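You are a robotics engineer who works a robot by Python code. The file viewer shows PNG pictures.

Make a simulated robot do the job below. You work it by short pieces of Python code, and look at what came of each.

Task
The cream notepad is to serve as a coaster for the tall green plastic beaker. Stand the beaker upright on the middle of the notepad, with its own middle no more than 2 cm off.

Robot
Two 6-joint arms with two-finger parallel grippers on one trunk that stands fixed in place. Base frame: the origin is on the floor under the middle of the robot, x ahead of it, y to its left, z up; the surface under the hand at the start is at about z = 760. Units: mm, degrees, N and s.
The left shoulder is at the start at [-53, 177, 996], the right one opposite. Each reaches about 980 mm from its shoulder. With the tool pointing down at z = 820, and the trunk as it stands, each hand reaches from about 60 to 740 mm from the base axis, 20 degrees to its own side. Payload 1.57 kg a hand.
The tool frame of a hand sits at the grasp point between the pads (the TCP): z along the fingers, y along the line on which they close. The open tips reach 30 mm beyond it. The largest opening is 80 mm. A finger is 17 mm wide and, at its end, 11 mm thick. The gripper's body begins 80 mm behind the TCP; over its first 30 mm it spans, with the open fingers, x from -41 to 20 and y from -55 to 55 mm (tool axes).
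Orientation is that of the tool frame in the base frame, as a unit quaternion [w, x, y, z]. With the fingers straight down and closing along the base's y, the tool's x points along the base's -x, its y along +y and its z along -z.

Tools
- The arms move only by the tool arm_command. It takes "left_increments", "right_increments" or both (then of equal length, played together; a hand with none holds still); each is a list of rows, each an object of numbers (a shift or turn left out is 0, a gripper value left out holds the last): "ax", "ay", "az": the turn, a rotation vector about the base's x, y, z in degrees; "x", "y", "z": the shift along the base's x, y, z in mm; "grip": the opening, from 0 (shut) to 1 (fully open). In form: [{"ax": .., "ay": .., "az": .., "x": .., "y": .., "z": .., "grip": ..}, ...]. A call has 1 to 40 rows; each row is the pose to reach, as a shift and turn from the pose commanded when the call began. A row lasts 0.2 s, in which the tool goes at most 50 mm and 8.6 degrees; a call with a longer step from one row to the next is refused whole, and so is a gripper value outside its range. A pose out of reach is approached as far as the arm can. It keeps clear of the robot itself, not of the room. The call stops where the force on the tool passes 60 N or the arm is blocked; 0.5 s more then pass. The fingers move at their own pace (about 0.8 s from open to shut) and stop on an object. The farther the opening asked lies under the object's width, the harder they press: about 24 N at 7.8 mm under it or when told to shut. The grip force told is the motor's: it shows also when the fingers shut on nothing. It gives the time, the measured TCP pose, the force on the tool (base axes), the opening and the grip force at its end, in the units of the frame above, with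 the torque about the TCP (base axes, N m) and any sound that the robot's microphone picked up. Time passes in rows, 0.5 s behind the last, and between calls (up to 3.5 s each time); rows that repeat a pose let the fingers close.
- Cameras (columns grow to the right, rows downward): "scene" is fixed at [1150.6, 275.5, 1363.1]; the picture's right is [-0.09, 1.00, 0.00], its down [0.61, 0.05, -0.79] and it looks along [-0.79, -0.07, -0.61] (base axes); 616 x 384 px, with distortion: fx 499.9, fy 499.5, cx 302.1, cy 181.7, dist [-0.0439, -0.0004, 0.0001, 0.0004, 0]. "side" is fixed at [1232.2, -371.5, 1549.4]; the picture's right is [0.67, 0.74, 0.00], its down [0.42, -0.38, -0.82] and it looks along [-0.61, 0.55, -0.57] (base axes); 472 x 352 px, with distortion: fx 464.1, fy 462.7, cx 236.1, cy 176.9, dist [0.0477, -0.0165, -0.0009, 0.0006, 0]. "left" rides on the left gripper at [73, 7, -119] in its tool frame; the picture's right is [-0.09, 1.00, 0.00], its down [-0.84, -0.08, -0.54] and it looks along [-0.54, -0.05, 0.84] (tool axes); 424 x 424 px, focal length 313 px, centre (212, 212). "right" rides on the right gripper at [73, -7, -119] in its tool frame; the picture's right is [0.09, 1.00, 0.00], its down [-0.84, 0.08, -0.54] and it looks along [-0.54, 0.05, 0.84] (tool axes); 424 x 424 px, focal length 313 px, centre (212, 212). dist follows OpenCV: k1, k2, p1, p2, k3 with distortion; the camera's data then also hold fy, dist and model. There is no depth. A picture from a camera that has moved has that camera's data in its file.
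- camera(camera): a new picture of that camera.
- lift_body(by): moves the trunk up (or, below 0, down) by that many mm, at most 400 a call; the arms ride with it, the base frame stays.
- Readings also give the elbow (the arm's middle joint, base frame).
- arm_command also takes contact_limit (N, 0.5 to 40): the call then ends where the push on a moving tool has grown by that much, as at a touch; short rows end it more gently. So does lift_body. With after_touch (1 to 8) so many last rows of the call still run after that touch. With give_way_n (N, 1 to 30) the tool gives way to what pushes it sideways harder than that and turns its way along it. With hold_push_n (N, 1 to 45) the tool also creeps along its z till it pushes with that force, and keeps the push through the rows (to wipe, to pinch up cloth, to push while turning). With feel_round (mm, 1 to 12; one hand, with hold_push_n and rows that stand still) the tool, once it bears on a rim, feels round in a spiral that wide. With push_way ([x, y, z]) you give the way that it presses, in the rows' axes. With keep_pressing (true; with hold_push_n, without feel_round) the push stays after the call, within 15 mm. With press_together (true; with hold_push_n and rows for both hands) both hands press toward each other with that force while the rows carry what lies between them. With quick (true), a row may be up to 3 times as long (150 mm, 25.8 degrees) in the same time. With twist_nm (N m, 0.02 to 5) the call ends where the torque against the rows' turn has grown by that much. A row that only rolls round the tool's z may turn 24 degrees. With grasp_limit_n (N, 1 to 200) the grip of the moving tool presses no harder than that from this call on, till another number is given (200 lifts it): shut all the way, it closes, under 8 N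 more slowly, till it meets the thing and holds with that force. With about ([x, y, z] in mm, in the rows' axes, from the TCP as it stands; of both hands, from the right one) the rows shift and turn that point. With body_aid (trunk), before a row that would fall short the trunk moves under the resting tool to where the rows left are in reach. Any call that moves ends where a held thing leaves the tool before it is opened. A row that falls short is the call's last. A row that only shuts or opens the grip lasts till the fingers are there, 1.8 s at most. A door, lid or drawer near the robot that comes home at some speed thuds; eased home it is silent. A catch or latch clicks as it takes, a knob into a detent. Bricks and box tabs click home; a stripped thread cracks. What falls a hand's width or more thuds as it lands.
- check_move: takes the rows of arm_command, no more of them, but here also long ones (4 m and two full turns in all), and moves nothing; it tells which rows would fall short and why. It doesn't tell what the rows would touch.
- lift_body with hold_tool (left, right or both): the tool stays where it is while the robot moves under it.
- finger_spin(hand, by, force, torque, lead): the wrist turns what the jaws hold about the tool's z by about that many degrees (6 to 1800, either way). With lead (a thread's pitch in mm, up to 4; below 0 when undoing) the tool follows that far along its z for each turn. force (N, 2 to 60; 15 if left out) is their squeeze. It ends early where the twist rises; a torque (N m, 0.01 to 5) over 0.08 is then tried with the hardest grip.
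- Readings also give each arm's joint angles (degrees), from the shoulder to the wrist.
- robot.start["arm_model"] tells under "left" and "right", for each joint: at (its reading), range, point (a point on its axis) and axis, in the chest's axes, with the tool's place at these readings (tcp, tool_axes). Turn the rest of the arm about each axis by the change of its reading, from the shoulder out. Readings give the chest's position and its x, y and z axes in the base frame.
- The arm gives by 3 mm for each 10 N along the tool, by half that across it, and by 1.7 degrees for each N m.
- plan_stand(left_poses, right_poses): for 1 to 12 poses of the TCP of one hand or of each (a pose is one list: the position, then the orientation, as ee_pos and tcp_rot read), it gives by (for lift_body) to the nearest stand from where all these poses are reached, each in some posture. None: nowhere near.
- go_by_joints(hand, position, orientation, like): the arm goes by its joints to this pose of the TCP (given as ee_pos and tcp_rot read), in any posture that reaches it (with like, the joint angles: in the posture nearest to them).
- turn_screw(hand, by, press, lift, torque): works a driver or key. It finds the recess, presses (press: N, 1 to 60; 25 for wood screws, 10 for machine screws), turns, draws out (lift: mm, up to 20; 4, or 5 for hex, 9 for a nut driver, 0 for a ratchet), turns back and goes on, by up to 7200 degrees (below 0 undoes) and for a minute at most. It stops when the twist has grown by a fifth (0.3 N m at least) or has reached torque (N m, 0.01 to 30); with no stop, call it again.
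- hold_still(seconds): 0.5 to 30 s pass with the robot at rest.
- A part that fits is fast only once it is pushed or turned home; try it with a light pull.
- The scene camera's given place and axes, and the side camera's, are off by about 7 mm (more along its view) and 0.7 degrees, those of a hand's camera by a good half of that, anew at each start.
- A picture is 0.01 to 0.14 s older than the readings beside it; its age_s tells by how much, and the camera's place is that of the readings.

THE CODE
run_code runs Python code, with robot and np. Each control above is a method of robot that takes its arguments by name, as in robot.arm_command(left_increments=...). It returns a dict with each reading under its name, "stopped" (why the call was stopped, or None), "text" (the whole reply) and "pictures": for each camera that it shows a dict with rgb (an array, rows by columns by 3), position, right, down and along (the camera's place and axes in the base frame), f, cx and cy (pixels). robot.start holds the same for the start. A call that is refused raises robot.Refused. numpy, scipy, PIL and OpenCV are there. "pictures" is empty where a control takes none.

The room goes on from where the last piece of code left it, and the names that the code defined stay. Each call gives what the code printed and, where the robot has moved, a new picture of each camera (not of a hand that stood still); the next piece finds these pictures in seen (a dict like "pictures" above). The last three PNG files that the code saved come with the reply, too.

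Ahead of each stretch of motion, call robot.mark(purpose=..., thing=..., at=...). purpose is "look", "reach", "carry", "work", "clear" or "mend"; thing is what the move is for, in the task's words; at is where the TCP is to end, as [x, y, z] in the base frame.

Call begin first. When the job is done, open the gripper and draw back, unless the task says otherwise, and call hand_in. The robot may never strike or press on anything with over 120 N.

Request:
begin()

```text
The code runs in /workdir/runs/start0.
time: 0.0
left_ee_pos: [319.3, 372.9, 1026.1]
left_tcp_rot: [0.0, 0.0, 1.0, 0.0]
left_contact_force: [-0.3, -0.7, -0.7]
left_wrist_torque: [0.01, 0.0, -0.02]
left_width: 79.9
left_grip_force: 0.1
left_joint angles: [30.6, -4.5, 0.0, 97.8, 4.1, 83.1, -30.9]
left_elbow: [-29.8, 164.1, 1336.1]
right_ee_pos: [559.4, -29.3, 1075.1]
right_tcp_rot: [0.0, 0.001, 1.0, 0.0]
right_contact_force: [-0.2, 0.0, 0.7]
right_wrist_torque: [0.0, 0.01, 0.0]
right_width: 80.0
right_grip_force: 0.1
right_joint angles: [-14.6, 31.4, 0.0, 73.7, -2.0, 82.2, 14.8]
right_elbow: [158.1, -133.5, 1261.3]
trunk travel left (down, up): [-278.0, 50.0]
chest position: [-81.7, 0.7, 999.7]
chest axes: [[0.9903, 0.0, -0.1391], [0.0, 1.0, 0.0], [0.1391, 0.0, 0.9903]]
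at 0 s; pictures: scene, right, left, side
```

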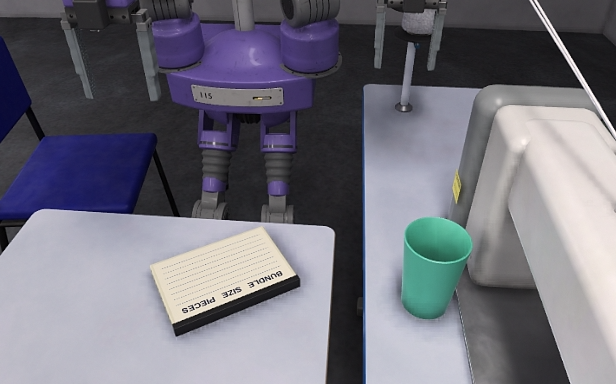

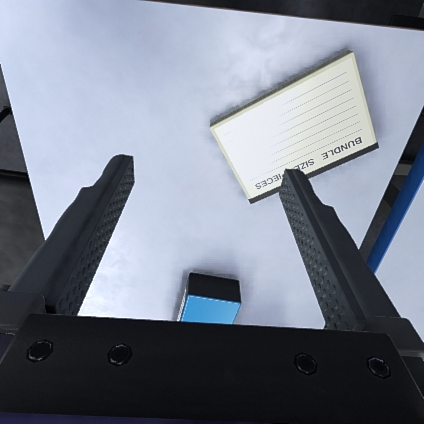

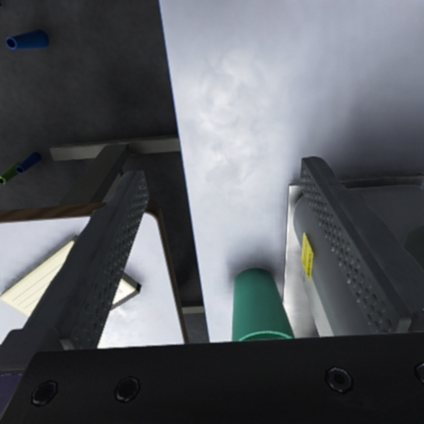

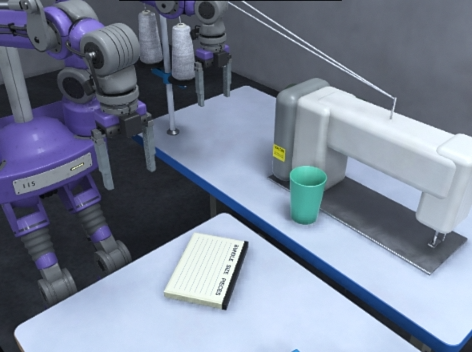

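```python
from PIL import Image
import cv2
S=robot.start
print(S.keys())
P=S['pictures']
for k,v in P.items():
    print(k,{a:b for a,b in v.items() if a!='rgb'})
def big(rgb,box,s,name):
    im=Image.fromarray(rgb).crop(box); im=im.resize((im.width*s,im.height*s),Image.BICUBIC); im.save(name)
big(P['scene']['rgb'],(380,190,500,340),7,'a.png')
big(P['side']['rgb'],(270,150,350,240),10,'b.png')
big(P['scene']['rgb'],(0,0,616,384),2,'c.png')
print(S['arm_model'])
```

```text
dict_keys(['stopped', 'text', 'time', 'left_ee_pos', 'left_tcp_rot', 'left_contact_force', 'left_wrist_torque', 'left_width', 'left_grip_force', 'left_joint angles', 'left_elbow', 'right_ee_pos', 'right_tcp_rot', 'right_contact_force', 'right_wrist_torque', 'right_width', 'right_grip_force', 'right_joint angles', 'right_elbow', 'trunk travel left (down, up)', 'chest position', 'chest axes', 'pictures', 'arm_model'])
scene {'position': array([1150.6,  275.5, 1363.1]), 'right': array([-0.0882,  0.9961,  0.    ]), 'down': array([ 0.607 ,  0.0538, -0.7929]), 'along': array([-0.7898, -0.0699, -0.6094]), 'f': 499.9, 'cx': 302.1, 'cy': 181.7, 'fy': 499.5, 'dist': array([-0.0439, -0.0004,  0.0001,  0.0004,  0.    ]), 'model': 'radial', 'age_s': 0.094}
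right {'position': array([ 486.4,  -34.7, 1192.9]), 'right': array([-9.250e-02,  9.958e-01, -5.000e-04]), 'down': array([0.8363, 0.078 , 0.5427]), 'along': array([ 0.5405,  0.0498, -0.8399]), 'f': 312.8, 'cx': 212.0, 'cy': 212.0, 'age_s': 0.107}
left {'position': array([ 244.4,  380.9, 1144.5]), 'right': array([9.230e-02, 9.957e-01, 4.000e-04]), 'down': array([ 0.8376, -0.0779,  0.5407]), 'along': array([ 0.5385, -0.0496, -0.8412]), 'f': 312.8, 'cx': 212.0, 'cy': 212.0, 'age_s': 0.105}
side {'position': array([1232.2, -371.5, 1549.4]), 'right': array([0.6735, 0.7392, 0.    ]), 'down': array([ 0.42  , -0.3826, -0.8229]), 'along': array([-0.6083,  0.5542, -0.5681]), 'f': 464.1, 'cx': 236.1, 'cy': 176.9, 'fy': 462.7, 'dist': array([ 0.0477, -0.0165, -0.0009,  0.0006,  0.    ]), 'model': 'radial', 'age_s': 0.087}
{'left': {'at': [30.62, -4.5, 0.0, 97.82, 4.08, 83.11, -30.87], 'range': [[-129.0, 129.0], [-52.0, 84.0], [0.0, 0.0], [28.0, 167.0], [-164.0, 164.0], [-115.0, 115.0], [-172.0, 172.0]], 'point': [[30.0, 176.6, -161.9], [30.0, 176.6, 0.0], [23.1, 172.4, 102.6], [6.8, 162.9, 342.1], [276.9, 322.7, 299.0], [363.0, 373.7, 299.0], [372.0, 373.7, 234.7]], 'axis': [[0.0, 0.0, 1.0], [0.0, 0.0, 0.0], [0.0, 0.0, 0.0], [0.0, 0.0, 0.0], [-0.8605, -0.5094, 0.0], [-0.5081, 0.8583, -0.0711], [-0.1391, -0.0003, 0.9903]], 'slides': [False, False, False, False, False, False, False], 'tcp': [393.6, 373.7, 81.2], 'tool_axes': [[-0.9903, 0.0, -0.1391], [0.0, 1.0, 0.0003], [0.1391, 0.0003, -0.9903]]}, 'right': {'at': [-14.64, 31.43, 0.0, 73.68, -2.04, 82.24, 14.78], 'range': [[-129.0, 129.0], [-52.0, 84.0], [0.0, 0.0], [28.0, 167.0], [-164.0, 164.0], [-115.0, 115.0], [-172.0, 172.0]], 'point': [[30.0, -176.6, -161.9], [30.0, -176.6, 0.0], [82.0, -163.0, 87.9], [203.2, -131.3, 292.8], [497.3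, -54.5, 381.9], [594.1, -29.2, 381.9], [603.1, -29.2, 317.5]], 'axis': [[0.0, 0.0, -1.0], [0.0, 0.0, 0.0], [0.0, 0.0, 0.0], [0.0, 0.0, 0.0], [0.9675, 0.2527, 0.0], [-0.2526, 0.9669, -0.0356], [0.1395, 0.0, -0.9902]], 'slides': [False, False, False, False, False, False, False], 'tcp': [624.8, -29.2, 164.0], 'tool_axes': [[-0.9902, 0.0, -0.1395], [0.0, 1.0, 0.0], [0.1395, 0.0, -0.9902]]}}
at 0 s; pictures: a.png, b.png, c.png
```

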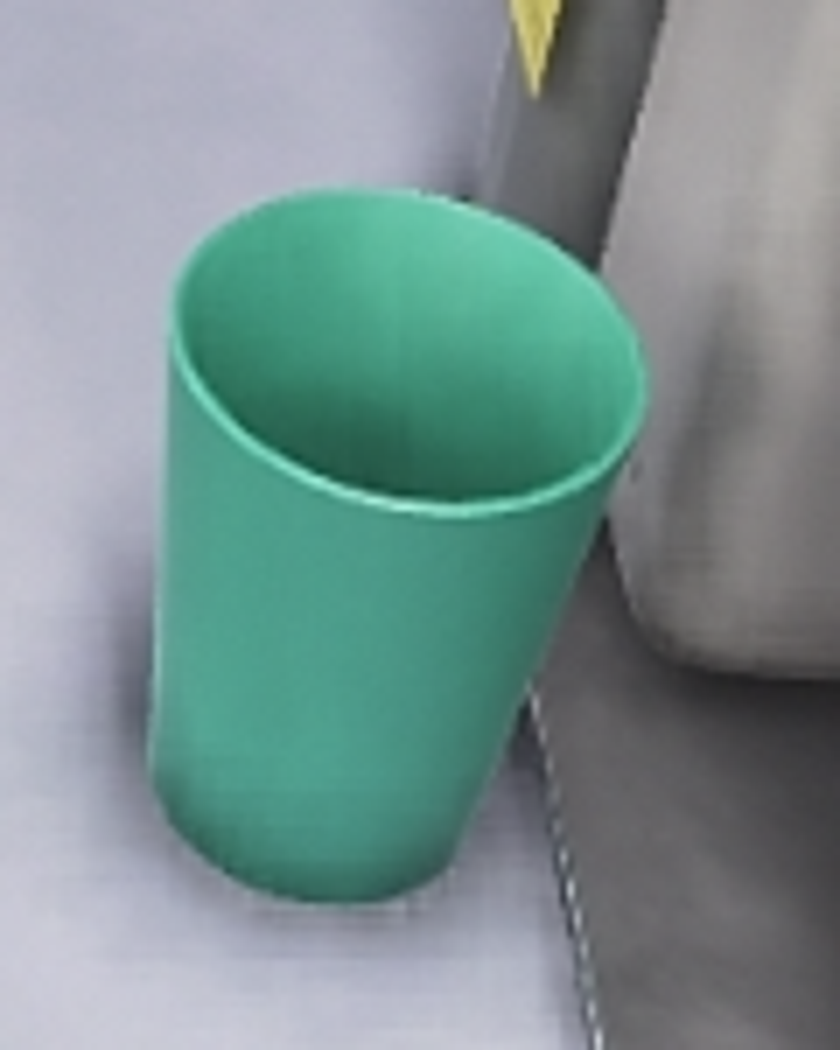

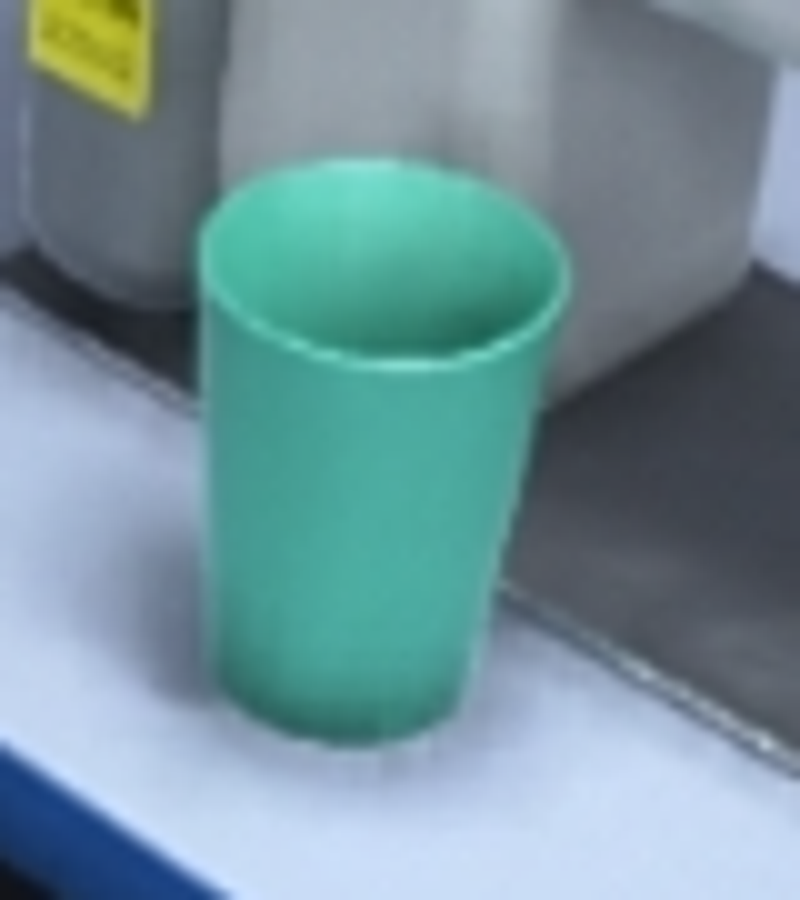

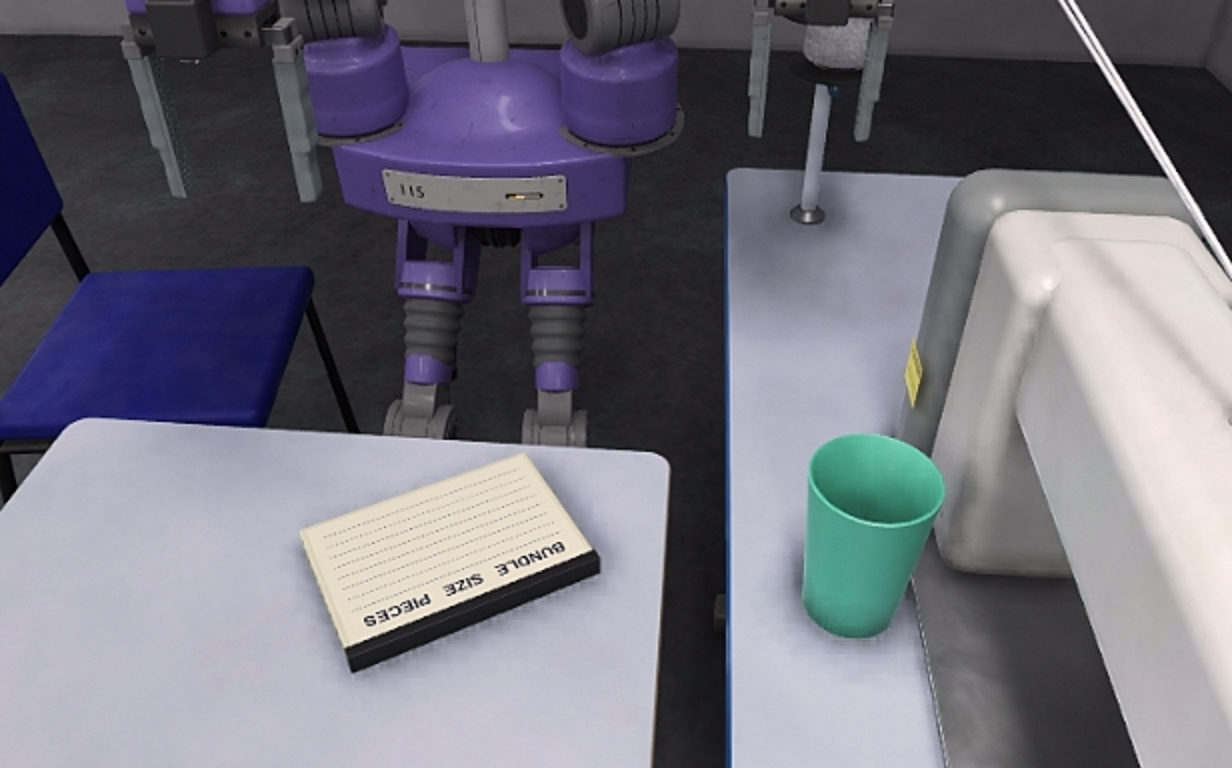

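```python
from scipy.optimize import least_squares
from scipy.spatial.transform import Rotation as Rot
def KD(c):
    K=np.array([[c['f'],0,c['cx']],[0,c.get('fy',c['f']),c['cy']],[0,0,1.]])
    return K,np.array(c.get('dist',np.zeros(5)),float)
def Rm(c): return np.array([c['right'],c['down'],c['along']])
def proj(c,X):
    X=np.atleast_2d(np.array(X,float)); K,D=KD(c)
    Y=(X-c['position'])@Rm(c).T
    return cv2.projectPoints(Y,np.zeros(3),np.zeros(3),K,D)[0].reshape(-1,2)
def ray(c,uv):
    K,D=KD(c); p=cv2.undistortPoints(np.array([[uv]],float),K,D)[0,0]
    d=np.array([p[0],p[1],1])@Rm(c); return d/np.linalg.norm(d)
def onz(c,uv,z):
    d=ray(c,uv); return c['position']+d*(z-c['position'][2])/d[2]
def tri(obs):
    A=np.zeros((3,3));b=np.zeros(3)
    for c,uv in obs:
        d=ray(c,uv);M=np.eye(3)-np.outer(d,d);A+=M;b+=M@c['position']
    X=np.linalg.solve(A,b)
    return X,[np.round(proj(c,X)[0]-uv,1) for c,uv in obs]
def un(pts,box,s): return (np.array(pts,float)+0.5)/s-0.5+np.array(box[:2])
sc,sd=P['scene'],P['side']
rimS=un([(172,310),(200,240),(270,195),(350,186),(450,198),(550,238),(620,300),(648,380),(625,450),(550,500),(450,519),(350,502),(250,450),(190,380)],(380,190),7)
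rimD=un([(198,255),(225,200),(290,168),(370,157),(450,168),(530,208),(571,275),(545,330),(480,363),(400,372),(310,358),(230,313)],(270,150),10)
basS=un([(152,790),(185,848),(250,888),(330,904),(400,895),(447,868)],(380,190),7)
basD=un([(220,685),(250,720),(300,740),(360,746),(420,735),(460,705)],(270,150),10)
def circ(c,pts,z):
    Q=np.array([onz(c,p,z) for p in pts])[:,:2]
    r=least_squares(lambda a:np.linalg.norm(Q-a[:2],axis=1)-a[2],[*Q.mean(0),30])
    return r.x.round(1),np.std(r.fun).round(2)
for z in (860,870,880,890,900): print(z,circ(sc,rimS,z),circ(sd,rimD,z))
for z in (740,750,760,770): print(z,circ(sc,basS,z),circ(sd,basD,z))
big(P['scene']['rgb'],(140,215,310,345),6,'a.png')
big(P['side']['rgb'],(150,220,260,320),9,'b.png')
big(P['right']['rgb'],(195,35,395,215),5,'c.png')
```

```text
860 (array([615.2, 424.6,  48.8]), np.float64(0.54)) (array([616.7, 444.1,  49.2]), np.float64(0.7))
870 (array([625.9, 421.7,  47.8]), np.float64(0.53)) (array([625.7, 432.3,  48.4]), np.float64(0.69))
880 (array([636.5, 418.7,  46.9]), np.float64(0.52)) (array([634.6, 420.5,  47.7]), np.float64(0.68))
890 (array([647.2, 415.7,  45.9]), np.float64(0.51)) (array([643.5, 408.6,  47. ]), np.float64(0.67))
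900 (array([657.8, 412.8,  44.9]), np.float64(0.5)) (array([652.4, 396.8,  46.3]), np.float64(0.66))
740 (array([629.7, 420.7,  36.6]), np.float64(0.45)) (array([628.7, 427.2,  35. ]), np.float64(0.42))
750 (array([638.1, 418.4,  36. ]), np.float64(0.45)) (array([636.1, 417.3,  34.5]), np.float64(0.42))
760 (array([646.4, 416.1,  35.4]), np.float64(0.44)) (array([643.6, 407.4,  34.1]), np.float64(0.41))
770 (array([654.8, 413.7,  34.8]), np.float64(0.43)) (array([651. , 397.6,  33.7]), np.float64(0.41))
at 0 s; pictures: a.png, b.png, c.png
```

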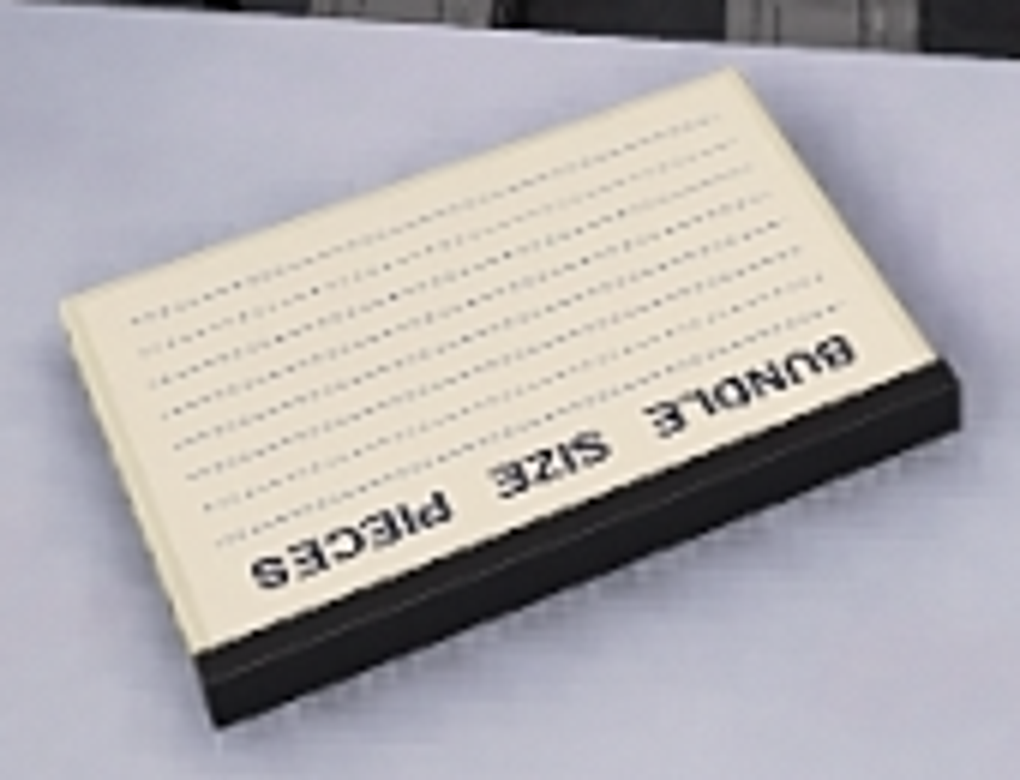

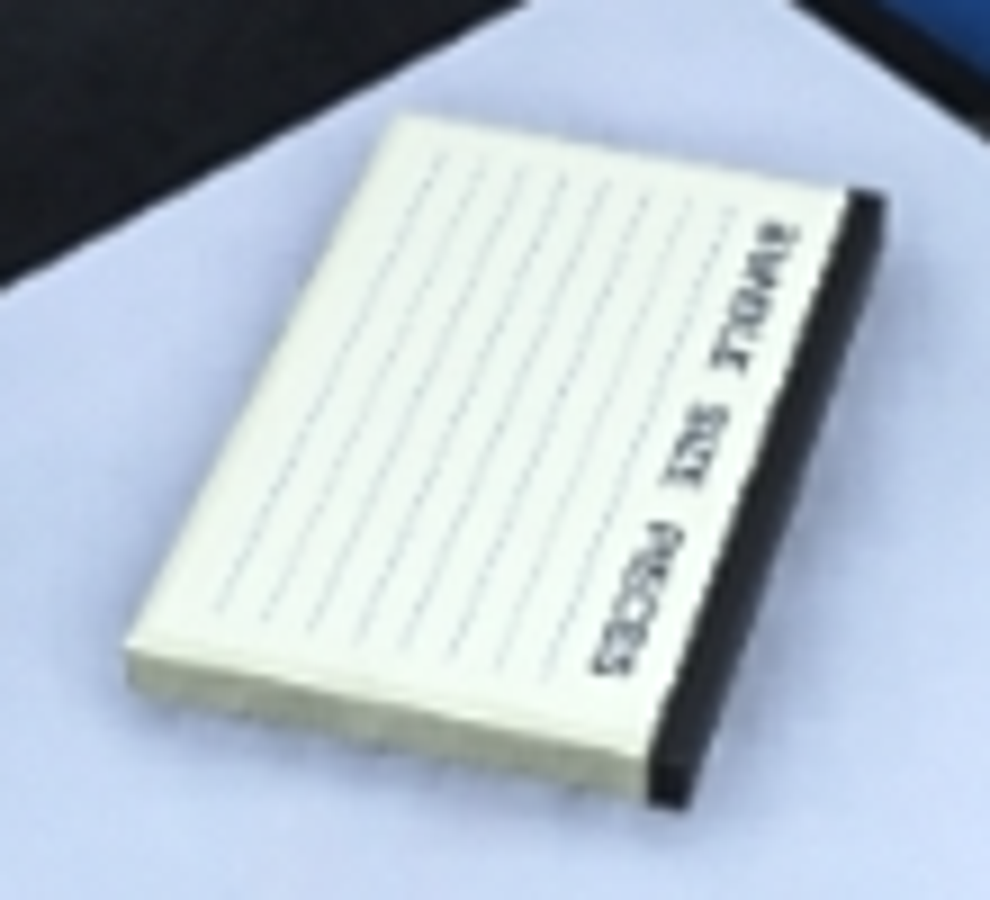

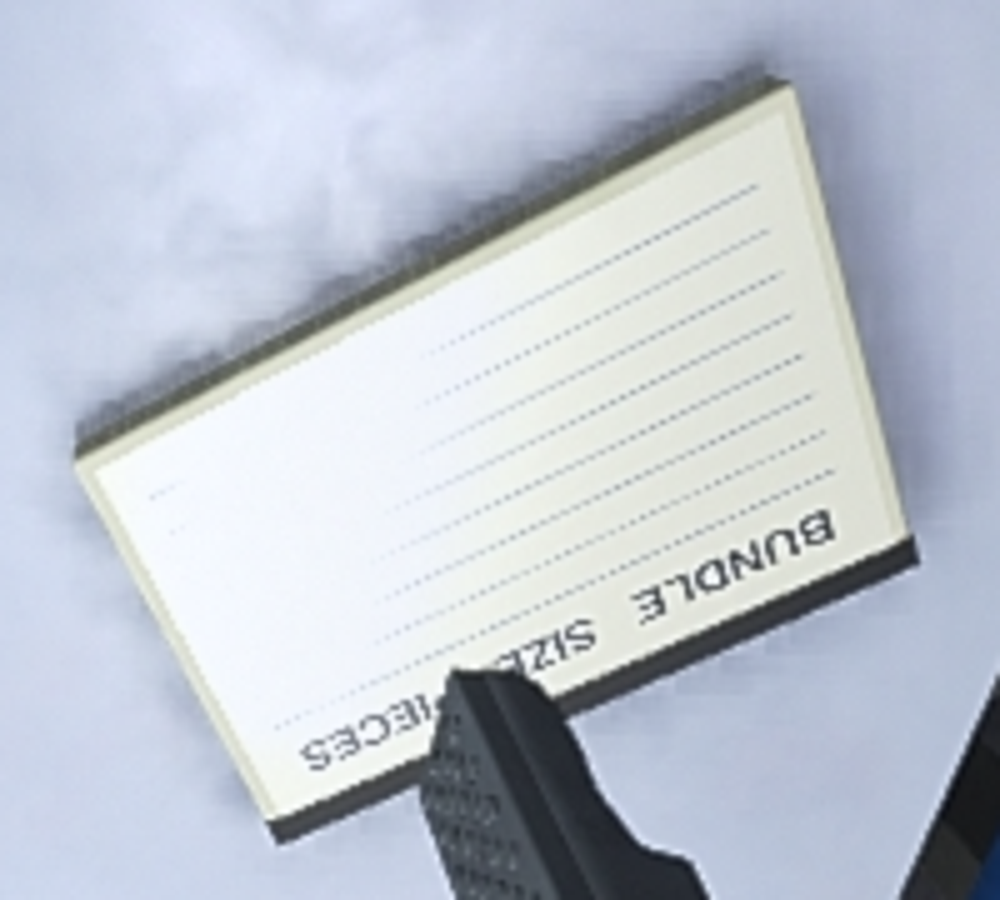

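```python
rc=P['right']; lc=P['left']
nS=un([(60,301),(731,65),(958,381),(207,683),(941,357),(194,656),(958,428),(217,729)],(140,215),6)
nD=un([(124,648),(400,110),(886,196),(688,768),(850,187),(648,760),(0,0),(688,809)],(150,220),9)
nR=un([(74,461),(793,83),(919,562),(279,843),(912,534),(267,822)],(195,35),5)
C=[]
for i in range(6):
    X,e=tri([(sc,nS[i]),(sd,nD[i]),(rc,nR[i])]);C.append(X);print(X.round(1),e, tri([(sc,nS[i]),(sd,nD[i])])[0].round(1))
C=np.array(C);print(C[:4].mean(0), [np.linalg.norm(C[i]-C[(i+1)%4]).round(1) for i in range(4)])
print(tri([(sc,nS[7]),(sd,nD[7])]))
for z in (760,765,770,775):
    print(z,[np.mean([onz(c,p,z) for p in n[:4]],0).round(1) for c,n in ((sc,nS),(sd,nD),(rc,nR))])
big(sd['rgb'],(0,0,472,352),3,'a.png')
big(lc['rgb'],(0,0,424,424),3,'b.png')
big(sc['rgb'],(350,0,616,384),3,'c.png')
```

```text
[618.7 -23.  768.7] [array([-2.5, -1.2]), array([1. , 0.9]), array([ 2.3, -1.5])] [613.1 -21.4 763. ]
[510.6 143.9 769. ] [array([-1.8, -0.7]), array([0.4, 1.4]), array([ 4.3, -1.3])] [506.5 146.8 766.6]
[626.4 221.2 768.4] [array([-2.2, -0.3]), array([0.4, 1.1]), array([ 3.8, -0.6])] [622.5 224.5 765.8]
[735.9  52.8 768.3] [array([-2.3, -0.6]), array([0.4, 0.7]), array([ 2.2, -0.6])] [733.   55.  764.9]
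[618.3 215.9 768.9] [array([-2.2, -0.6]), array([0.5, 1.3]), array([ 3.9, -0.7])] [614.  219.3 765.9]
[728.4  47.5 768.5] [array([-2.2, -0.8]), array([0.5, 0.7]), array([ 2. , -0.7])] [725.2  49.5 764.8]
[622.90436928  98.73563079 768.63020461] [np.float64(198.9), np.float64(139.2), np.float64(200.8), np.float64(139.6)]
(array([733.37816539,  55.16885669, 749.08059448]), [array([ 0.3, -1.4]), array([0.5, 0.8])])
760 [array([616.4, 100.1, 760. ]), array([612.7, 105.2, 760. ]), array([627.4,  97.4, 760. ])]
765 [array([620.8, 101.5, 765. ]), array([616.6, 102.2, 765. ]), array([625.8,  95.9, 765. ])]
770 [array([625.2, 103. , 770. ]), array([620.5,  99.2, 770. ]), array([624.2,  94.3, 770. ])]
775 [array([629.7, 104.4, 775. ]), array([624.4,  96.1, 775. ]), array([622.6,  92.8, 775. ])]
at 0 s; pictures: a.png, b.png, c.png
```

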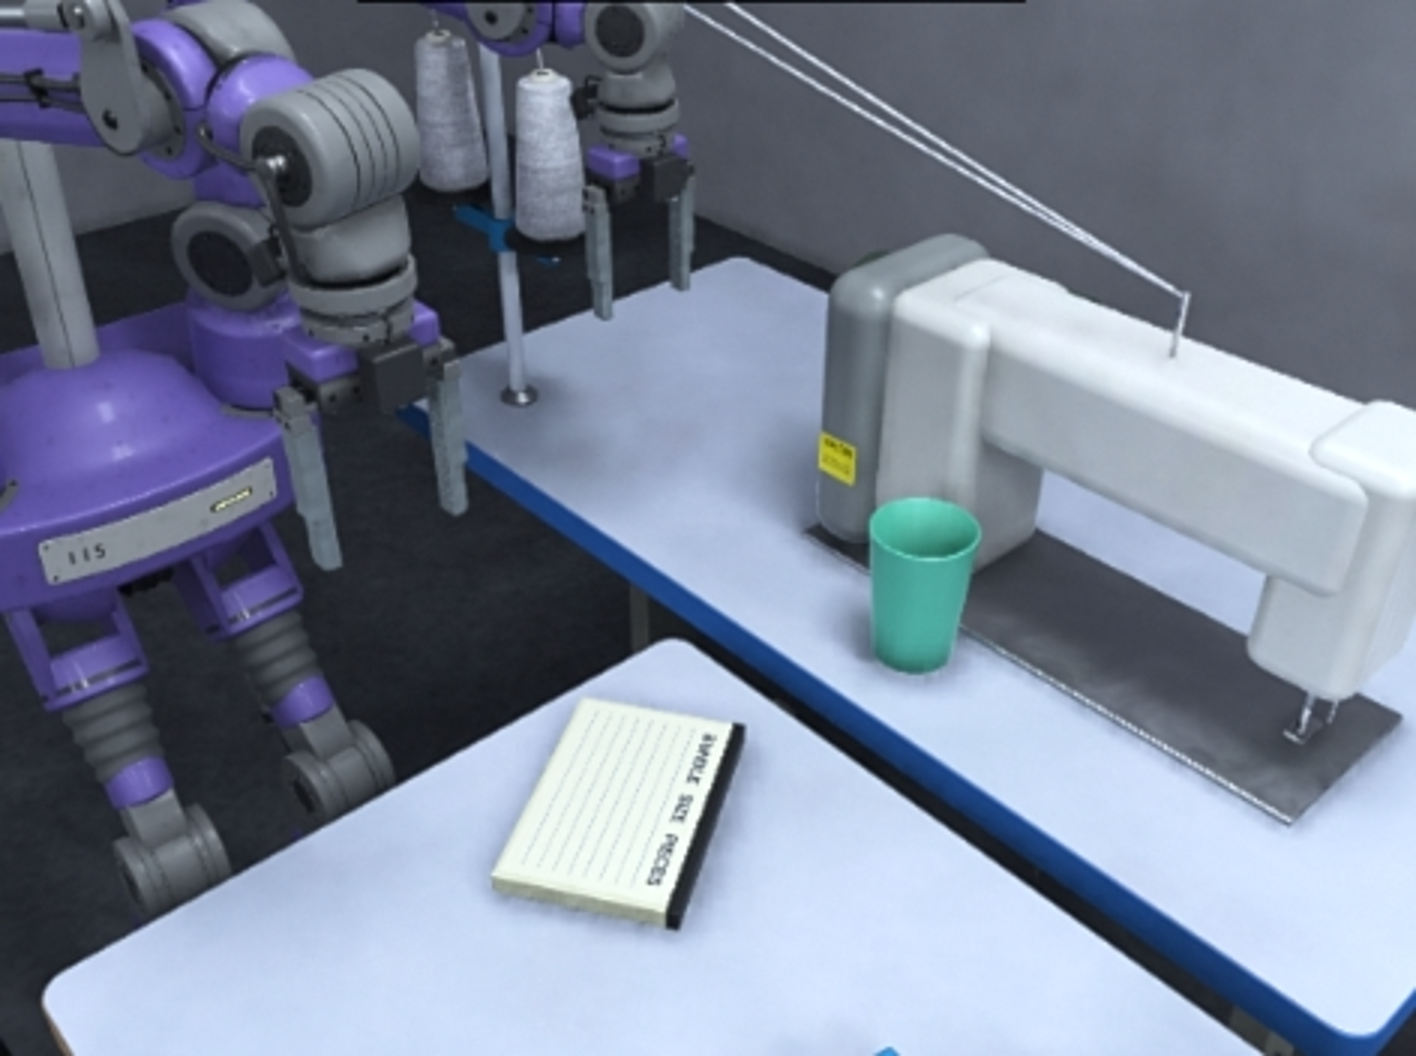

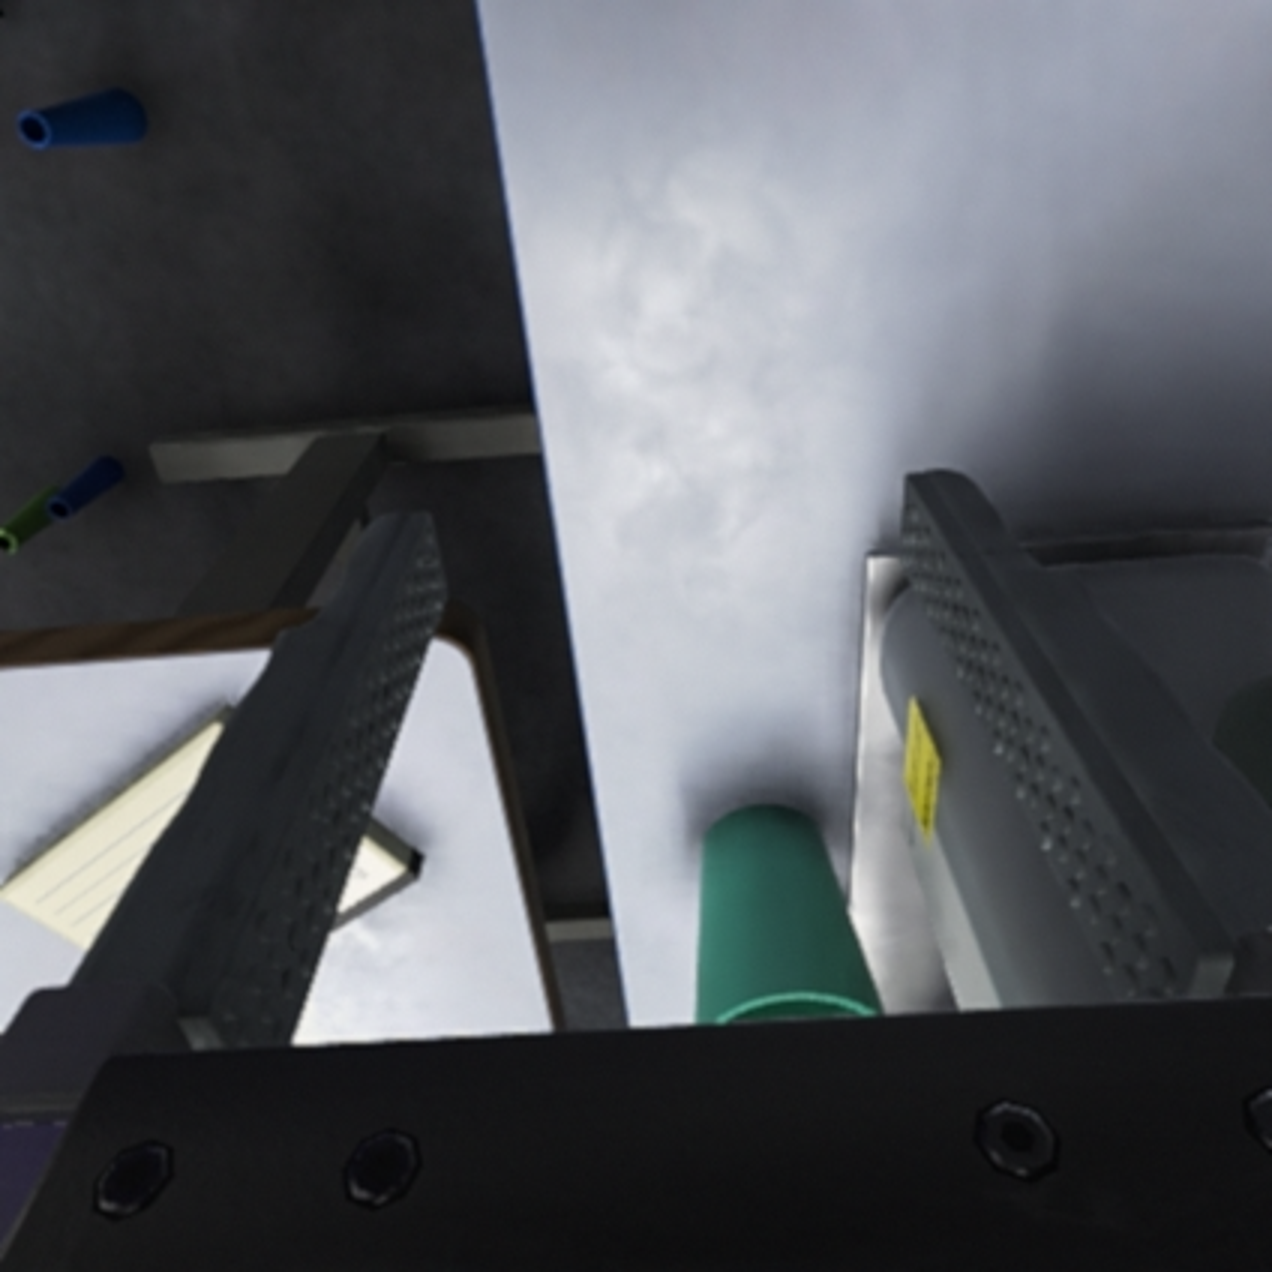

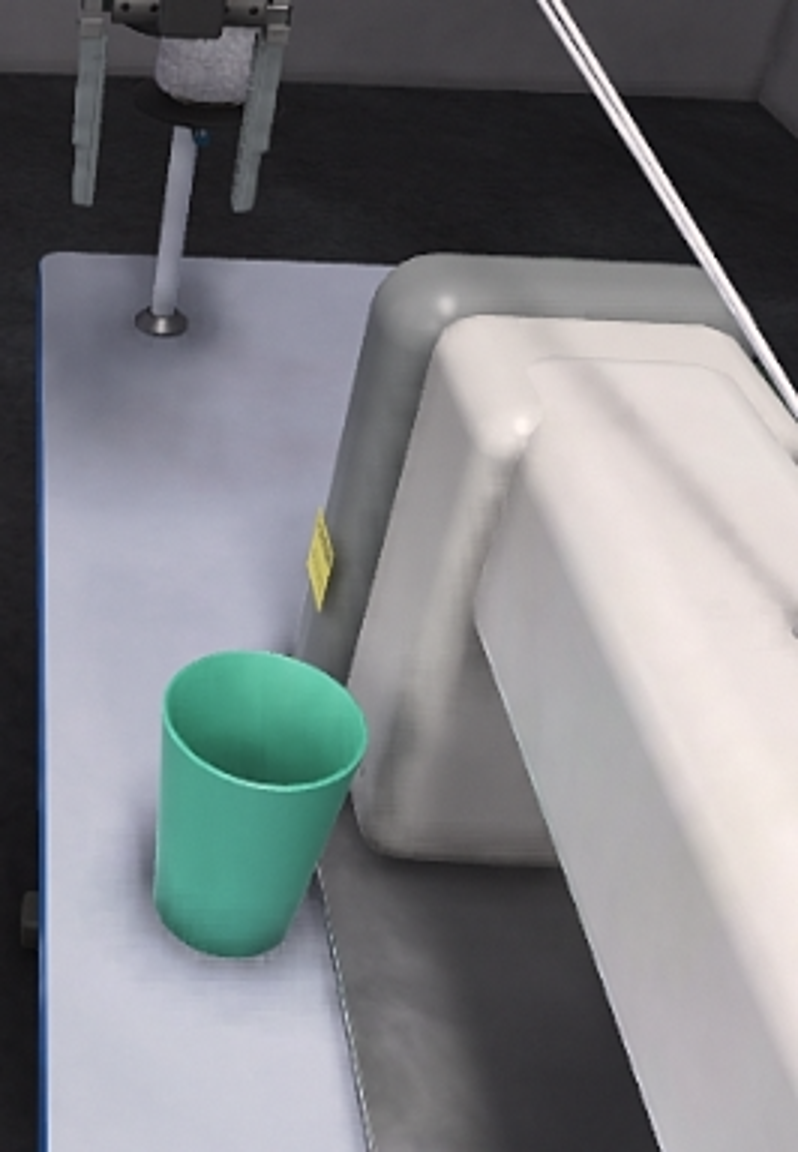

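```python
print('label',tri([(sc,un([(320,560)],(350,0),3)[0]),(sd,un([(838,458)],(0,0),3)[0]),(lc,un([(922,770)],(0,0),3)[0])]))
print('col top',tri([(sc,un([(520,425)],(350,0),3)[0]),(sd,un([(976,331)],(0,0),3)[0])]))
print('pole',tri([(sc,un([(161,322)],(350,0),3)[0]),(sd,un([(519,397)],(0,0),3)[0])]))
# thread line: planes
def plane(c,a,b):
    n=np.cross(ray(c,a),ray(c,b));return n/np.linalg.norm(n),c['position']
n,p=plane(sc,un([(543,0)],(350,0),3)[0],un([(798,420)],(350,0),3)[0])
for uv in [(690,8),(850,113),(1000,195),(1180,297)]:
    d=ray(sd,un([uv],(0,0),3)[0]); print('thread',(sd['position']+d*((p-sd['position'])@n)/(d@n)).round())
def quat2R(q): return Rot.from_quat([q[1],q[2],q[3],q[0]])
def mk(d,rv=(0,0,0),g=None):
    r=dict(x=float(d[0]),y=float(d[1]),z=float(d[2]),ax=float(rv[0]),ay=float(rv[1]),az=float(rv[2]))
    if g is not None:r['grip']=float(g)
    return r
L0=np.array(S['left_ee_pos']);R0=np.array(S['right_ee_pos'])
way=[(637,365,950),(637,373,868),(637,373,930),(623,54,930),(623,54,886),(623,46,970)]
print(robot.check_move(left_increments=[mk(np.array(w)-L0,(5.4,0,0)) for w in way])['text'])
print(robot.check_move(left_increments=[mk(np.array(w)-L0,(5.4,0,0)) for w in way],right_increments=[mk(np.array((530,-190,1075))-R0) for w in way])['text'])
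```

```text
label (array([493.00287225, 468.15525788, 865.31714088]), [array([-0.4, -1. ]), array([0.9, 0.1]), array([-0.8, -1. ])])
col top (array([ 599.84230141,  507.21704309, 1022.38166734]), [array([ 0.2, -0.5]), array([0. , 0.2])])
pole (array([ 17.87671368, 432.34430883, 746.9009897 ]), [array([ 0.2, -0.7]), array([0.1, 0.5])])
thread [ 289.  465. 1233.]
thread [ 441.  510. 1168.]
thread [ 591.  529. 1133.]
thread [ 748.  555. 1090.]
left hand would fall short: row 4, 5, 6 (row 4: the arm would meet the other arm; short by 23.0 mm and 0.0 degrees; no clear posture reaches the last pose from here; it does with the tool turned by [-11.0, -11.0, -1.0] degrees about the base axes; with body_aid the robot looks for a place from which the rows are in reach)
every row is in reach
at 0 s; pictures: scene, side
```

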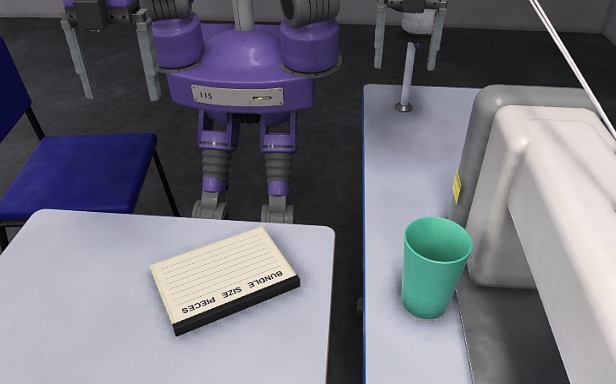

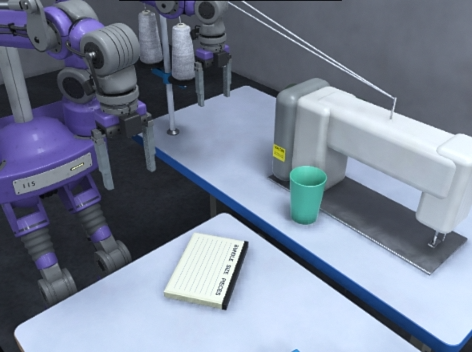

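```python
def ease(n):
    t=np.arange(1,n+1)/n; return t*t*(3-2*t)
Lh=np.array([637,365,945.]); Rh=np.array([545,-170,1075.])
chk=robot.check_move(left_increments=[mk(np.array(w)-L0,(5.4,0,0)) for w in way],right_increments=[mk(Rh-R0) for w in way])['text'];print(chk)
assert 'every row is in reach' in chk
robot.mark(purpose='reach',thing='tall green plastic beaker',at=[637,372,868])
e=ease(12)
r=robot.arm_command(left_increments=[mk((Lh-L0)*s,(5.4*s,0,0),1-0.5*s) for s in e],right_increments=[mk((Rh-R0)*s) for s in e])
print(r['text'])
```

```text
every row is in reach
time: 2.9
left_ee_pos: [635.7, 362.9, 944.9]
left_tcp_rot: [0.0, -0.001, 0.999, 0.048]
left_contact_force: [-0.5, -1.1, 0.2]
left_wrist_torque: [0.03, -0.03, -0.03]
left_width: 39.8
left_grip_force: 0.1
left_joint angles: [14.1, 50.6, 0.0, 82.2, -3.6, 80.9, -13.3]
left_elbow: [236.6, 239.8, 1177.6]
right_ee_pos: [542.8, -167.9, 1077.2]
right_tcp_rot: [0.0, 0.001, 1.0, 0.0]
right_contact_force: [-0.2, -0.2, -0.6]
right_wrist_torque: [-0.02, 0.01, 0.02]
right_width: 80.0
right_grip_force: 0.1
right_joint angles: [-0.9, 23.9, 0.0, 77.8, -0.1, 82.0, 0.9]
right_elbow: [129.3, -175.3, 1287.4]
left joints allow a turn about the tool's z of: [150.0, -180.0]
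right joints allow a turn about the tool's z of: [170.0, -170.0]
trunk travel left (down, up): [-278.0, 50.0]
chest position: [-81.8, 0.6, 999.7]
chest axes: [[0.9903, 0.0, -0.139], [0.0, 1.0, 0.0001], [0.139, -0.0001, 0.9903]]
at 3 s; pictures: scene, right, left, side
```

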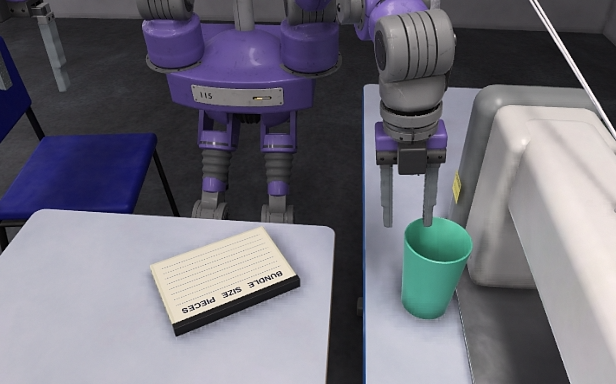

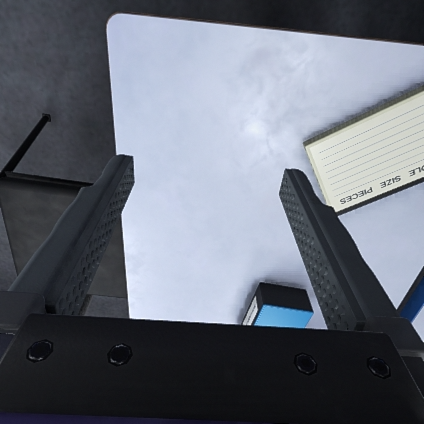

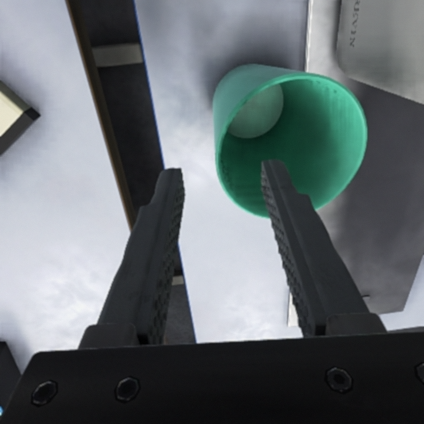

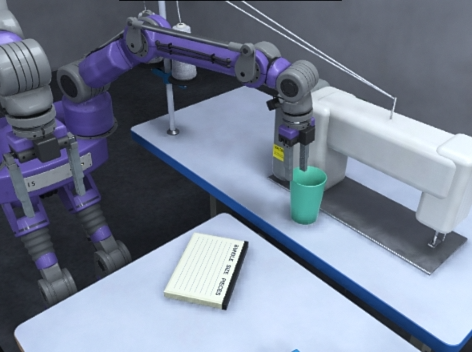

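```python
P1=dict(seen); l1=P1['left']
print({a:b for a,b in l1.items() if a!='rgb'})
big(l1['rgb'],(195,50,385,230),6,'a.png')
big(P1['scene']['rgb'],(360,130,490,330),5,'b.png')
big(P1['right']['rgb'],(290,70,424,230),6,'c.png')
```

```text
{'position': array([ 561. ,  358.3, 1062.6]), 'right': array([0.09  , 0.9911, 0.0976]), 'down': array([ 0.8371, -0.1285,  0.5318]), 'along': array([ 0.5397,  0.0339, -0.8412]), 'f': 312.8, 'cx': 212.0, 'cy': 212.0, 'age_s': 0.108}
at 3 s; pictures: a.png, b.png, c.png
```

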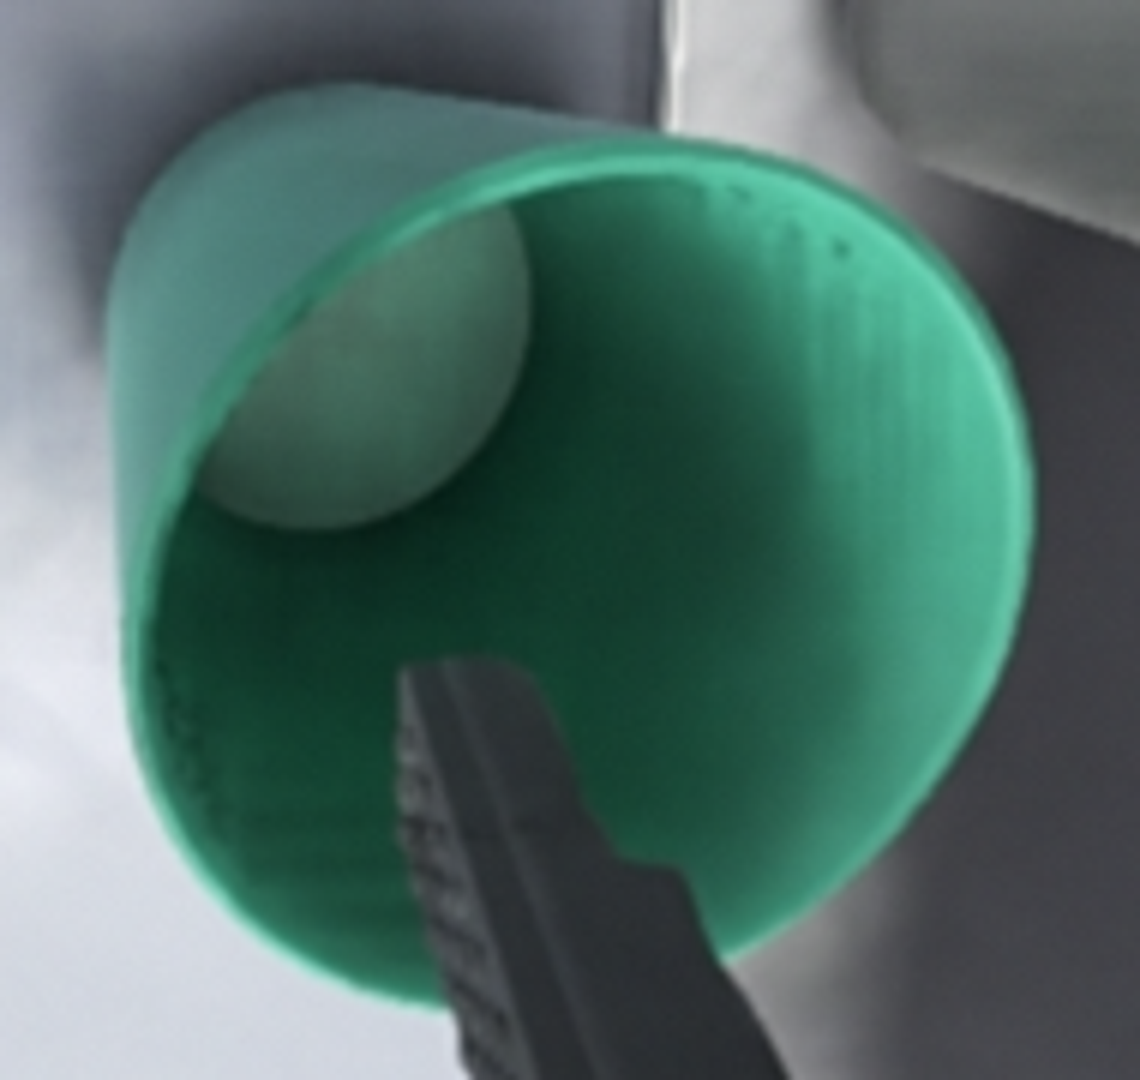

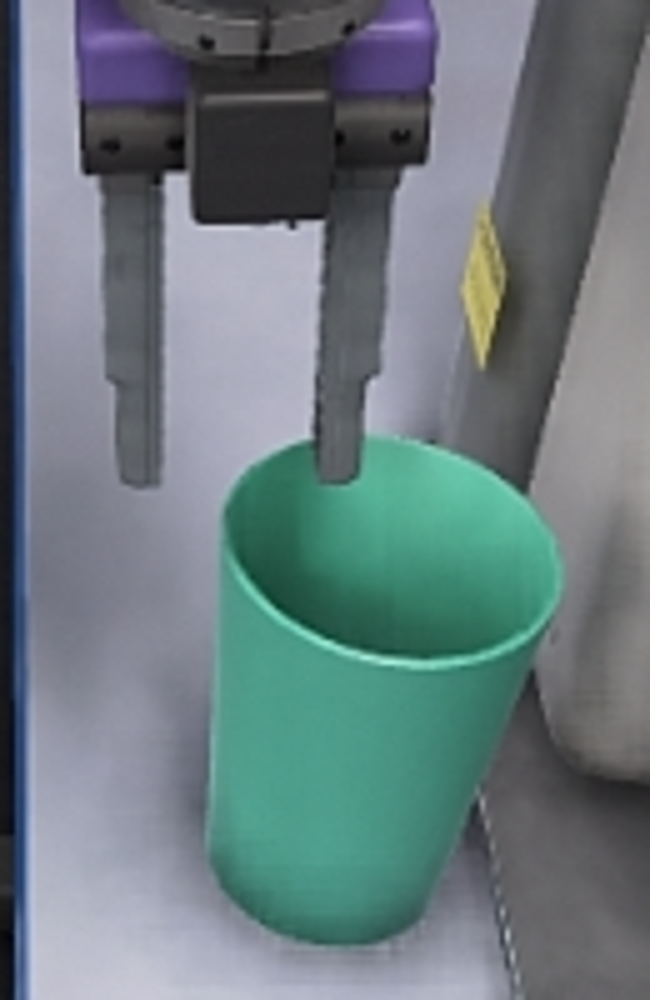

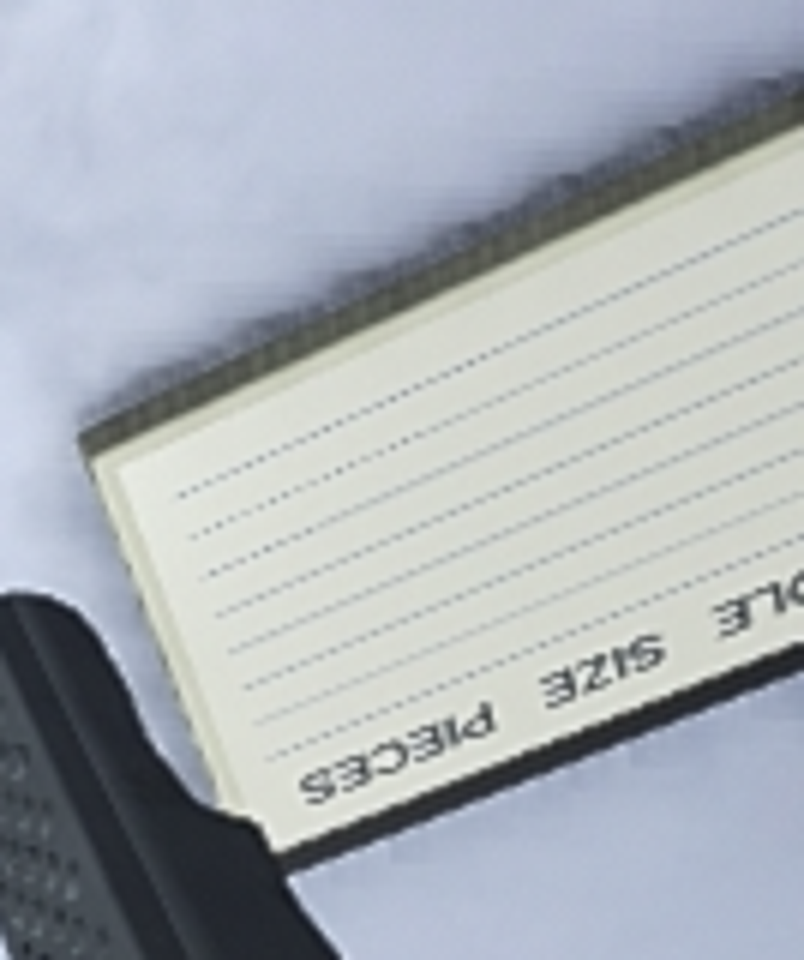

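```python
rimL=un([(123,650),(135,560),(175,455),(240,350),(330,255),(430,185),(540,145),(650,134),(750,148),(850,195),(940,275),(1005,375),(1036,500),(1020,620),(970,720),(890,840),(800,920),(740,958),(420,1008),(330,985),(240,925),(170,840),(133,750)],(195,50),6)
basL=un([(107,310),(125,235),(170,165),(230,115),(290,90),(350,83)],(195,50),6)
inL=un([(200,490),(250,520),(320,531),(400,512),(470,455),(520,370),(531,290),(510,212)],(195,50),6)
for z in (872,876,880,884,888): print(z,circ(l1,rimL,z),circ(sc,rimS,z)[0],circ(sd,rimD,z)[0])
for z in (745,750,755,760,770): print(z,circ(l1,basL,z),circ(l1,inL,z))
def tool(r,h='left'): return np.array(r[h+'_ee_pos']),quat2R(r[h+'_tcp_rot'])
p,Rt=tool(r)
for s in (-1,1):
    print('scene tip',(proj(sc,p+Rt.apply([-8.5,s*20,30]))[0]-(360,130)+.5)*5,'left tip',proj(l1,p+Rt.apply([8.5,s*20,30])))
print('pad corner',tri([(l1,(40,115)),(lc,un([(418,876)],(0,0),3)[0])]),onz(l1,(39,116),767))
r1=P1['right']
print(tri([(rc,nR[0]),(r1,un([(90,458)],(290,70),6)[0])]))
```

```text
872 (array([646.9, 422.4,  51. ]), np.float64(0.47)) [628.  421.1  47.6] [627.4 429.9  48.3]
876 (array([645.1, 421.1,  49.9]), np.float64(0.46)) [632.3 419.9  47.2] [631.  425.2  48. ]
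880 (array([643.3, 419.7,  48.8]), np.float64(0.45)) [636.5 418.7  46.9] [634.6 420.5  47.7]
884 (array([641.5, 418.4,  47.8]), np.float64(0.44)) [640.8 417.5  46.5] [638.2 415.7  47.4]
888 (array([639.7, 417. ,  46.7]), np.float64(0.43)) [645.  416.3  46.1] [641.7 411.   47.2]
745 (array([642.9, 419.5,  37. ]), np.float64(0.05)) (array([644.2, 420.4,  33.9]), np.float64(0.2))
750 (array([641.6, 418.5,  36.4]), np.float64(0.05)) (array([642.8, 419.4,  33.4]), np.float64(0.19))
755 (array([640.3, 417.6,  35.8]), np.float64(0.05)) (array([641.5, 418.4,  32.8]), np.float64(0.19))
760 (array([639. , 416.6,  35.2]), np.float64(0.04)) (array([640.2, 417.5,  32.3]), np.float64(0.19))
770 (array([636.4, 414.7,  34.1]), np.float64(0.04)) (array([637.6, 415.5,  31.2]), np.float64(0.18))
scene tip [141.09461804 459.31320261] left tip [[171.28405336 168.40767249]]
scene tip [292.85210384 457.0703196 ] left tip [[249.07366968 161.7030736 ]]
pad corner (array([623.36767259, 227.62555015, 777.81423638]), [array([-4.5,  1.1]), array([ 2.2, -0.8])]) [626.07866956 225.689698   767.        ]
(array([623.30043023, -25.90192634, 762.67909736]), [array([-0. ,  0.3]), array([ 0. , -0.2])])
at 3 s; pictures: none, as the robot has not moved
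```

```python
from PIL import ImageDraw
def tipbox(rd,h,s):
    p,Rt=tool(rd,h);w=rd[h+'_width']/2
    return np.array([p+Rt.apply([x,s*(w+y),30]) for x,y in ((-8.5,0),(-8.5,11),(8.5,11),(8.5,0))])
def tile(c,rd,h,s,half=12,sc_=12):
    B=proj(c,tipbox(rd,h,s));m=B.mean(0).round().astype(int)
    box=(m[0]-half,m[1]-half,m[0]+half,m[1]+half)
    im=Image.fromarray(c['rgb']).crop(box).resize((2*half*sc_,)*2,Image.BICUBIC)
    d=ImageDraw.Draw(im);Q=(B-box[:2]+.5)*sc_
    d.line([tuple(q) for q in list(Q)+[Q[0]]],fill=(255,0,0))
    return im
r_h=r
def sheet(items,name,**k):
    ims=[tile(*i,**k) for i in items];w=ims[0].width
    W=Image.new('RGB',(w*4,w*((len(ims)+3)//4)))
    for i,im in enumerate(ims):W.paste(im,(w*(i%4),w*(i//4)))
    W.save(name)
for cam,n in (('scene','a.png'),('side','b.png')):
    sheet([(PP[cam],rd,h,s) for PP,rd in ((P,S),(P1,r_h)) for h in ('right','left') for s in (-1,1)],n)
sheet([(PP[h],rd,h,s) for PP,rd in ((P,S),(P1,r_h)) for h in ('right','left') for s in (-1,1)],'c.png',half=36,sc_=4)
```

```text
at 3 s; pictures: a.png, b.png, c.png
```

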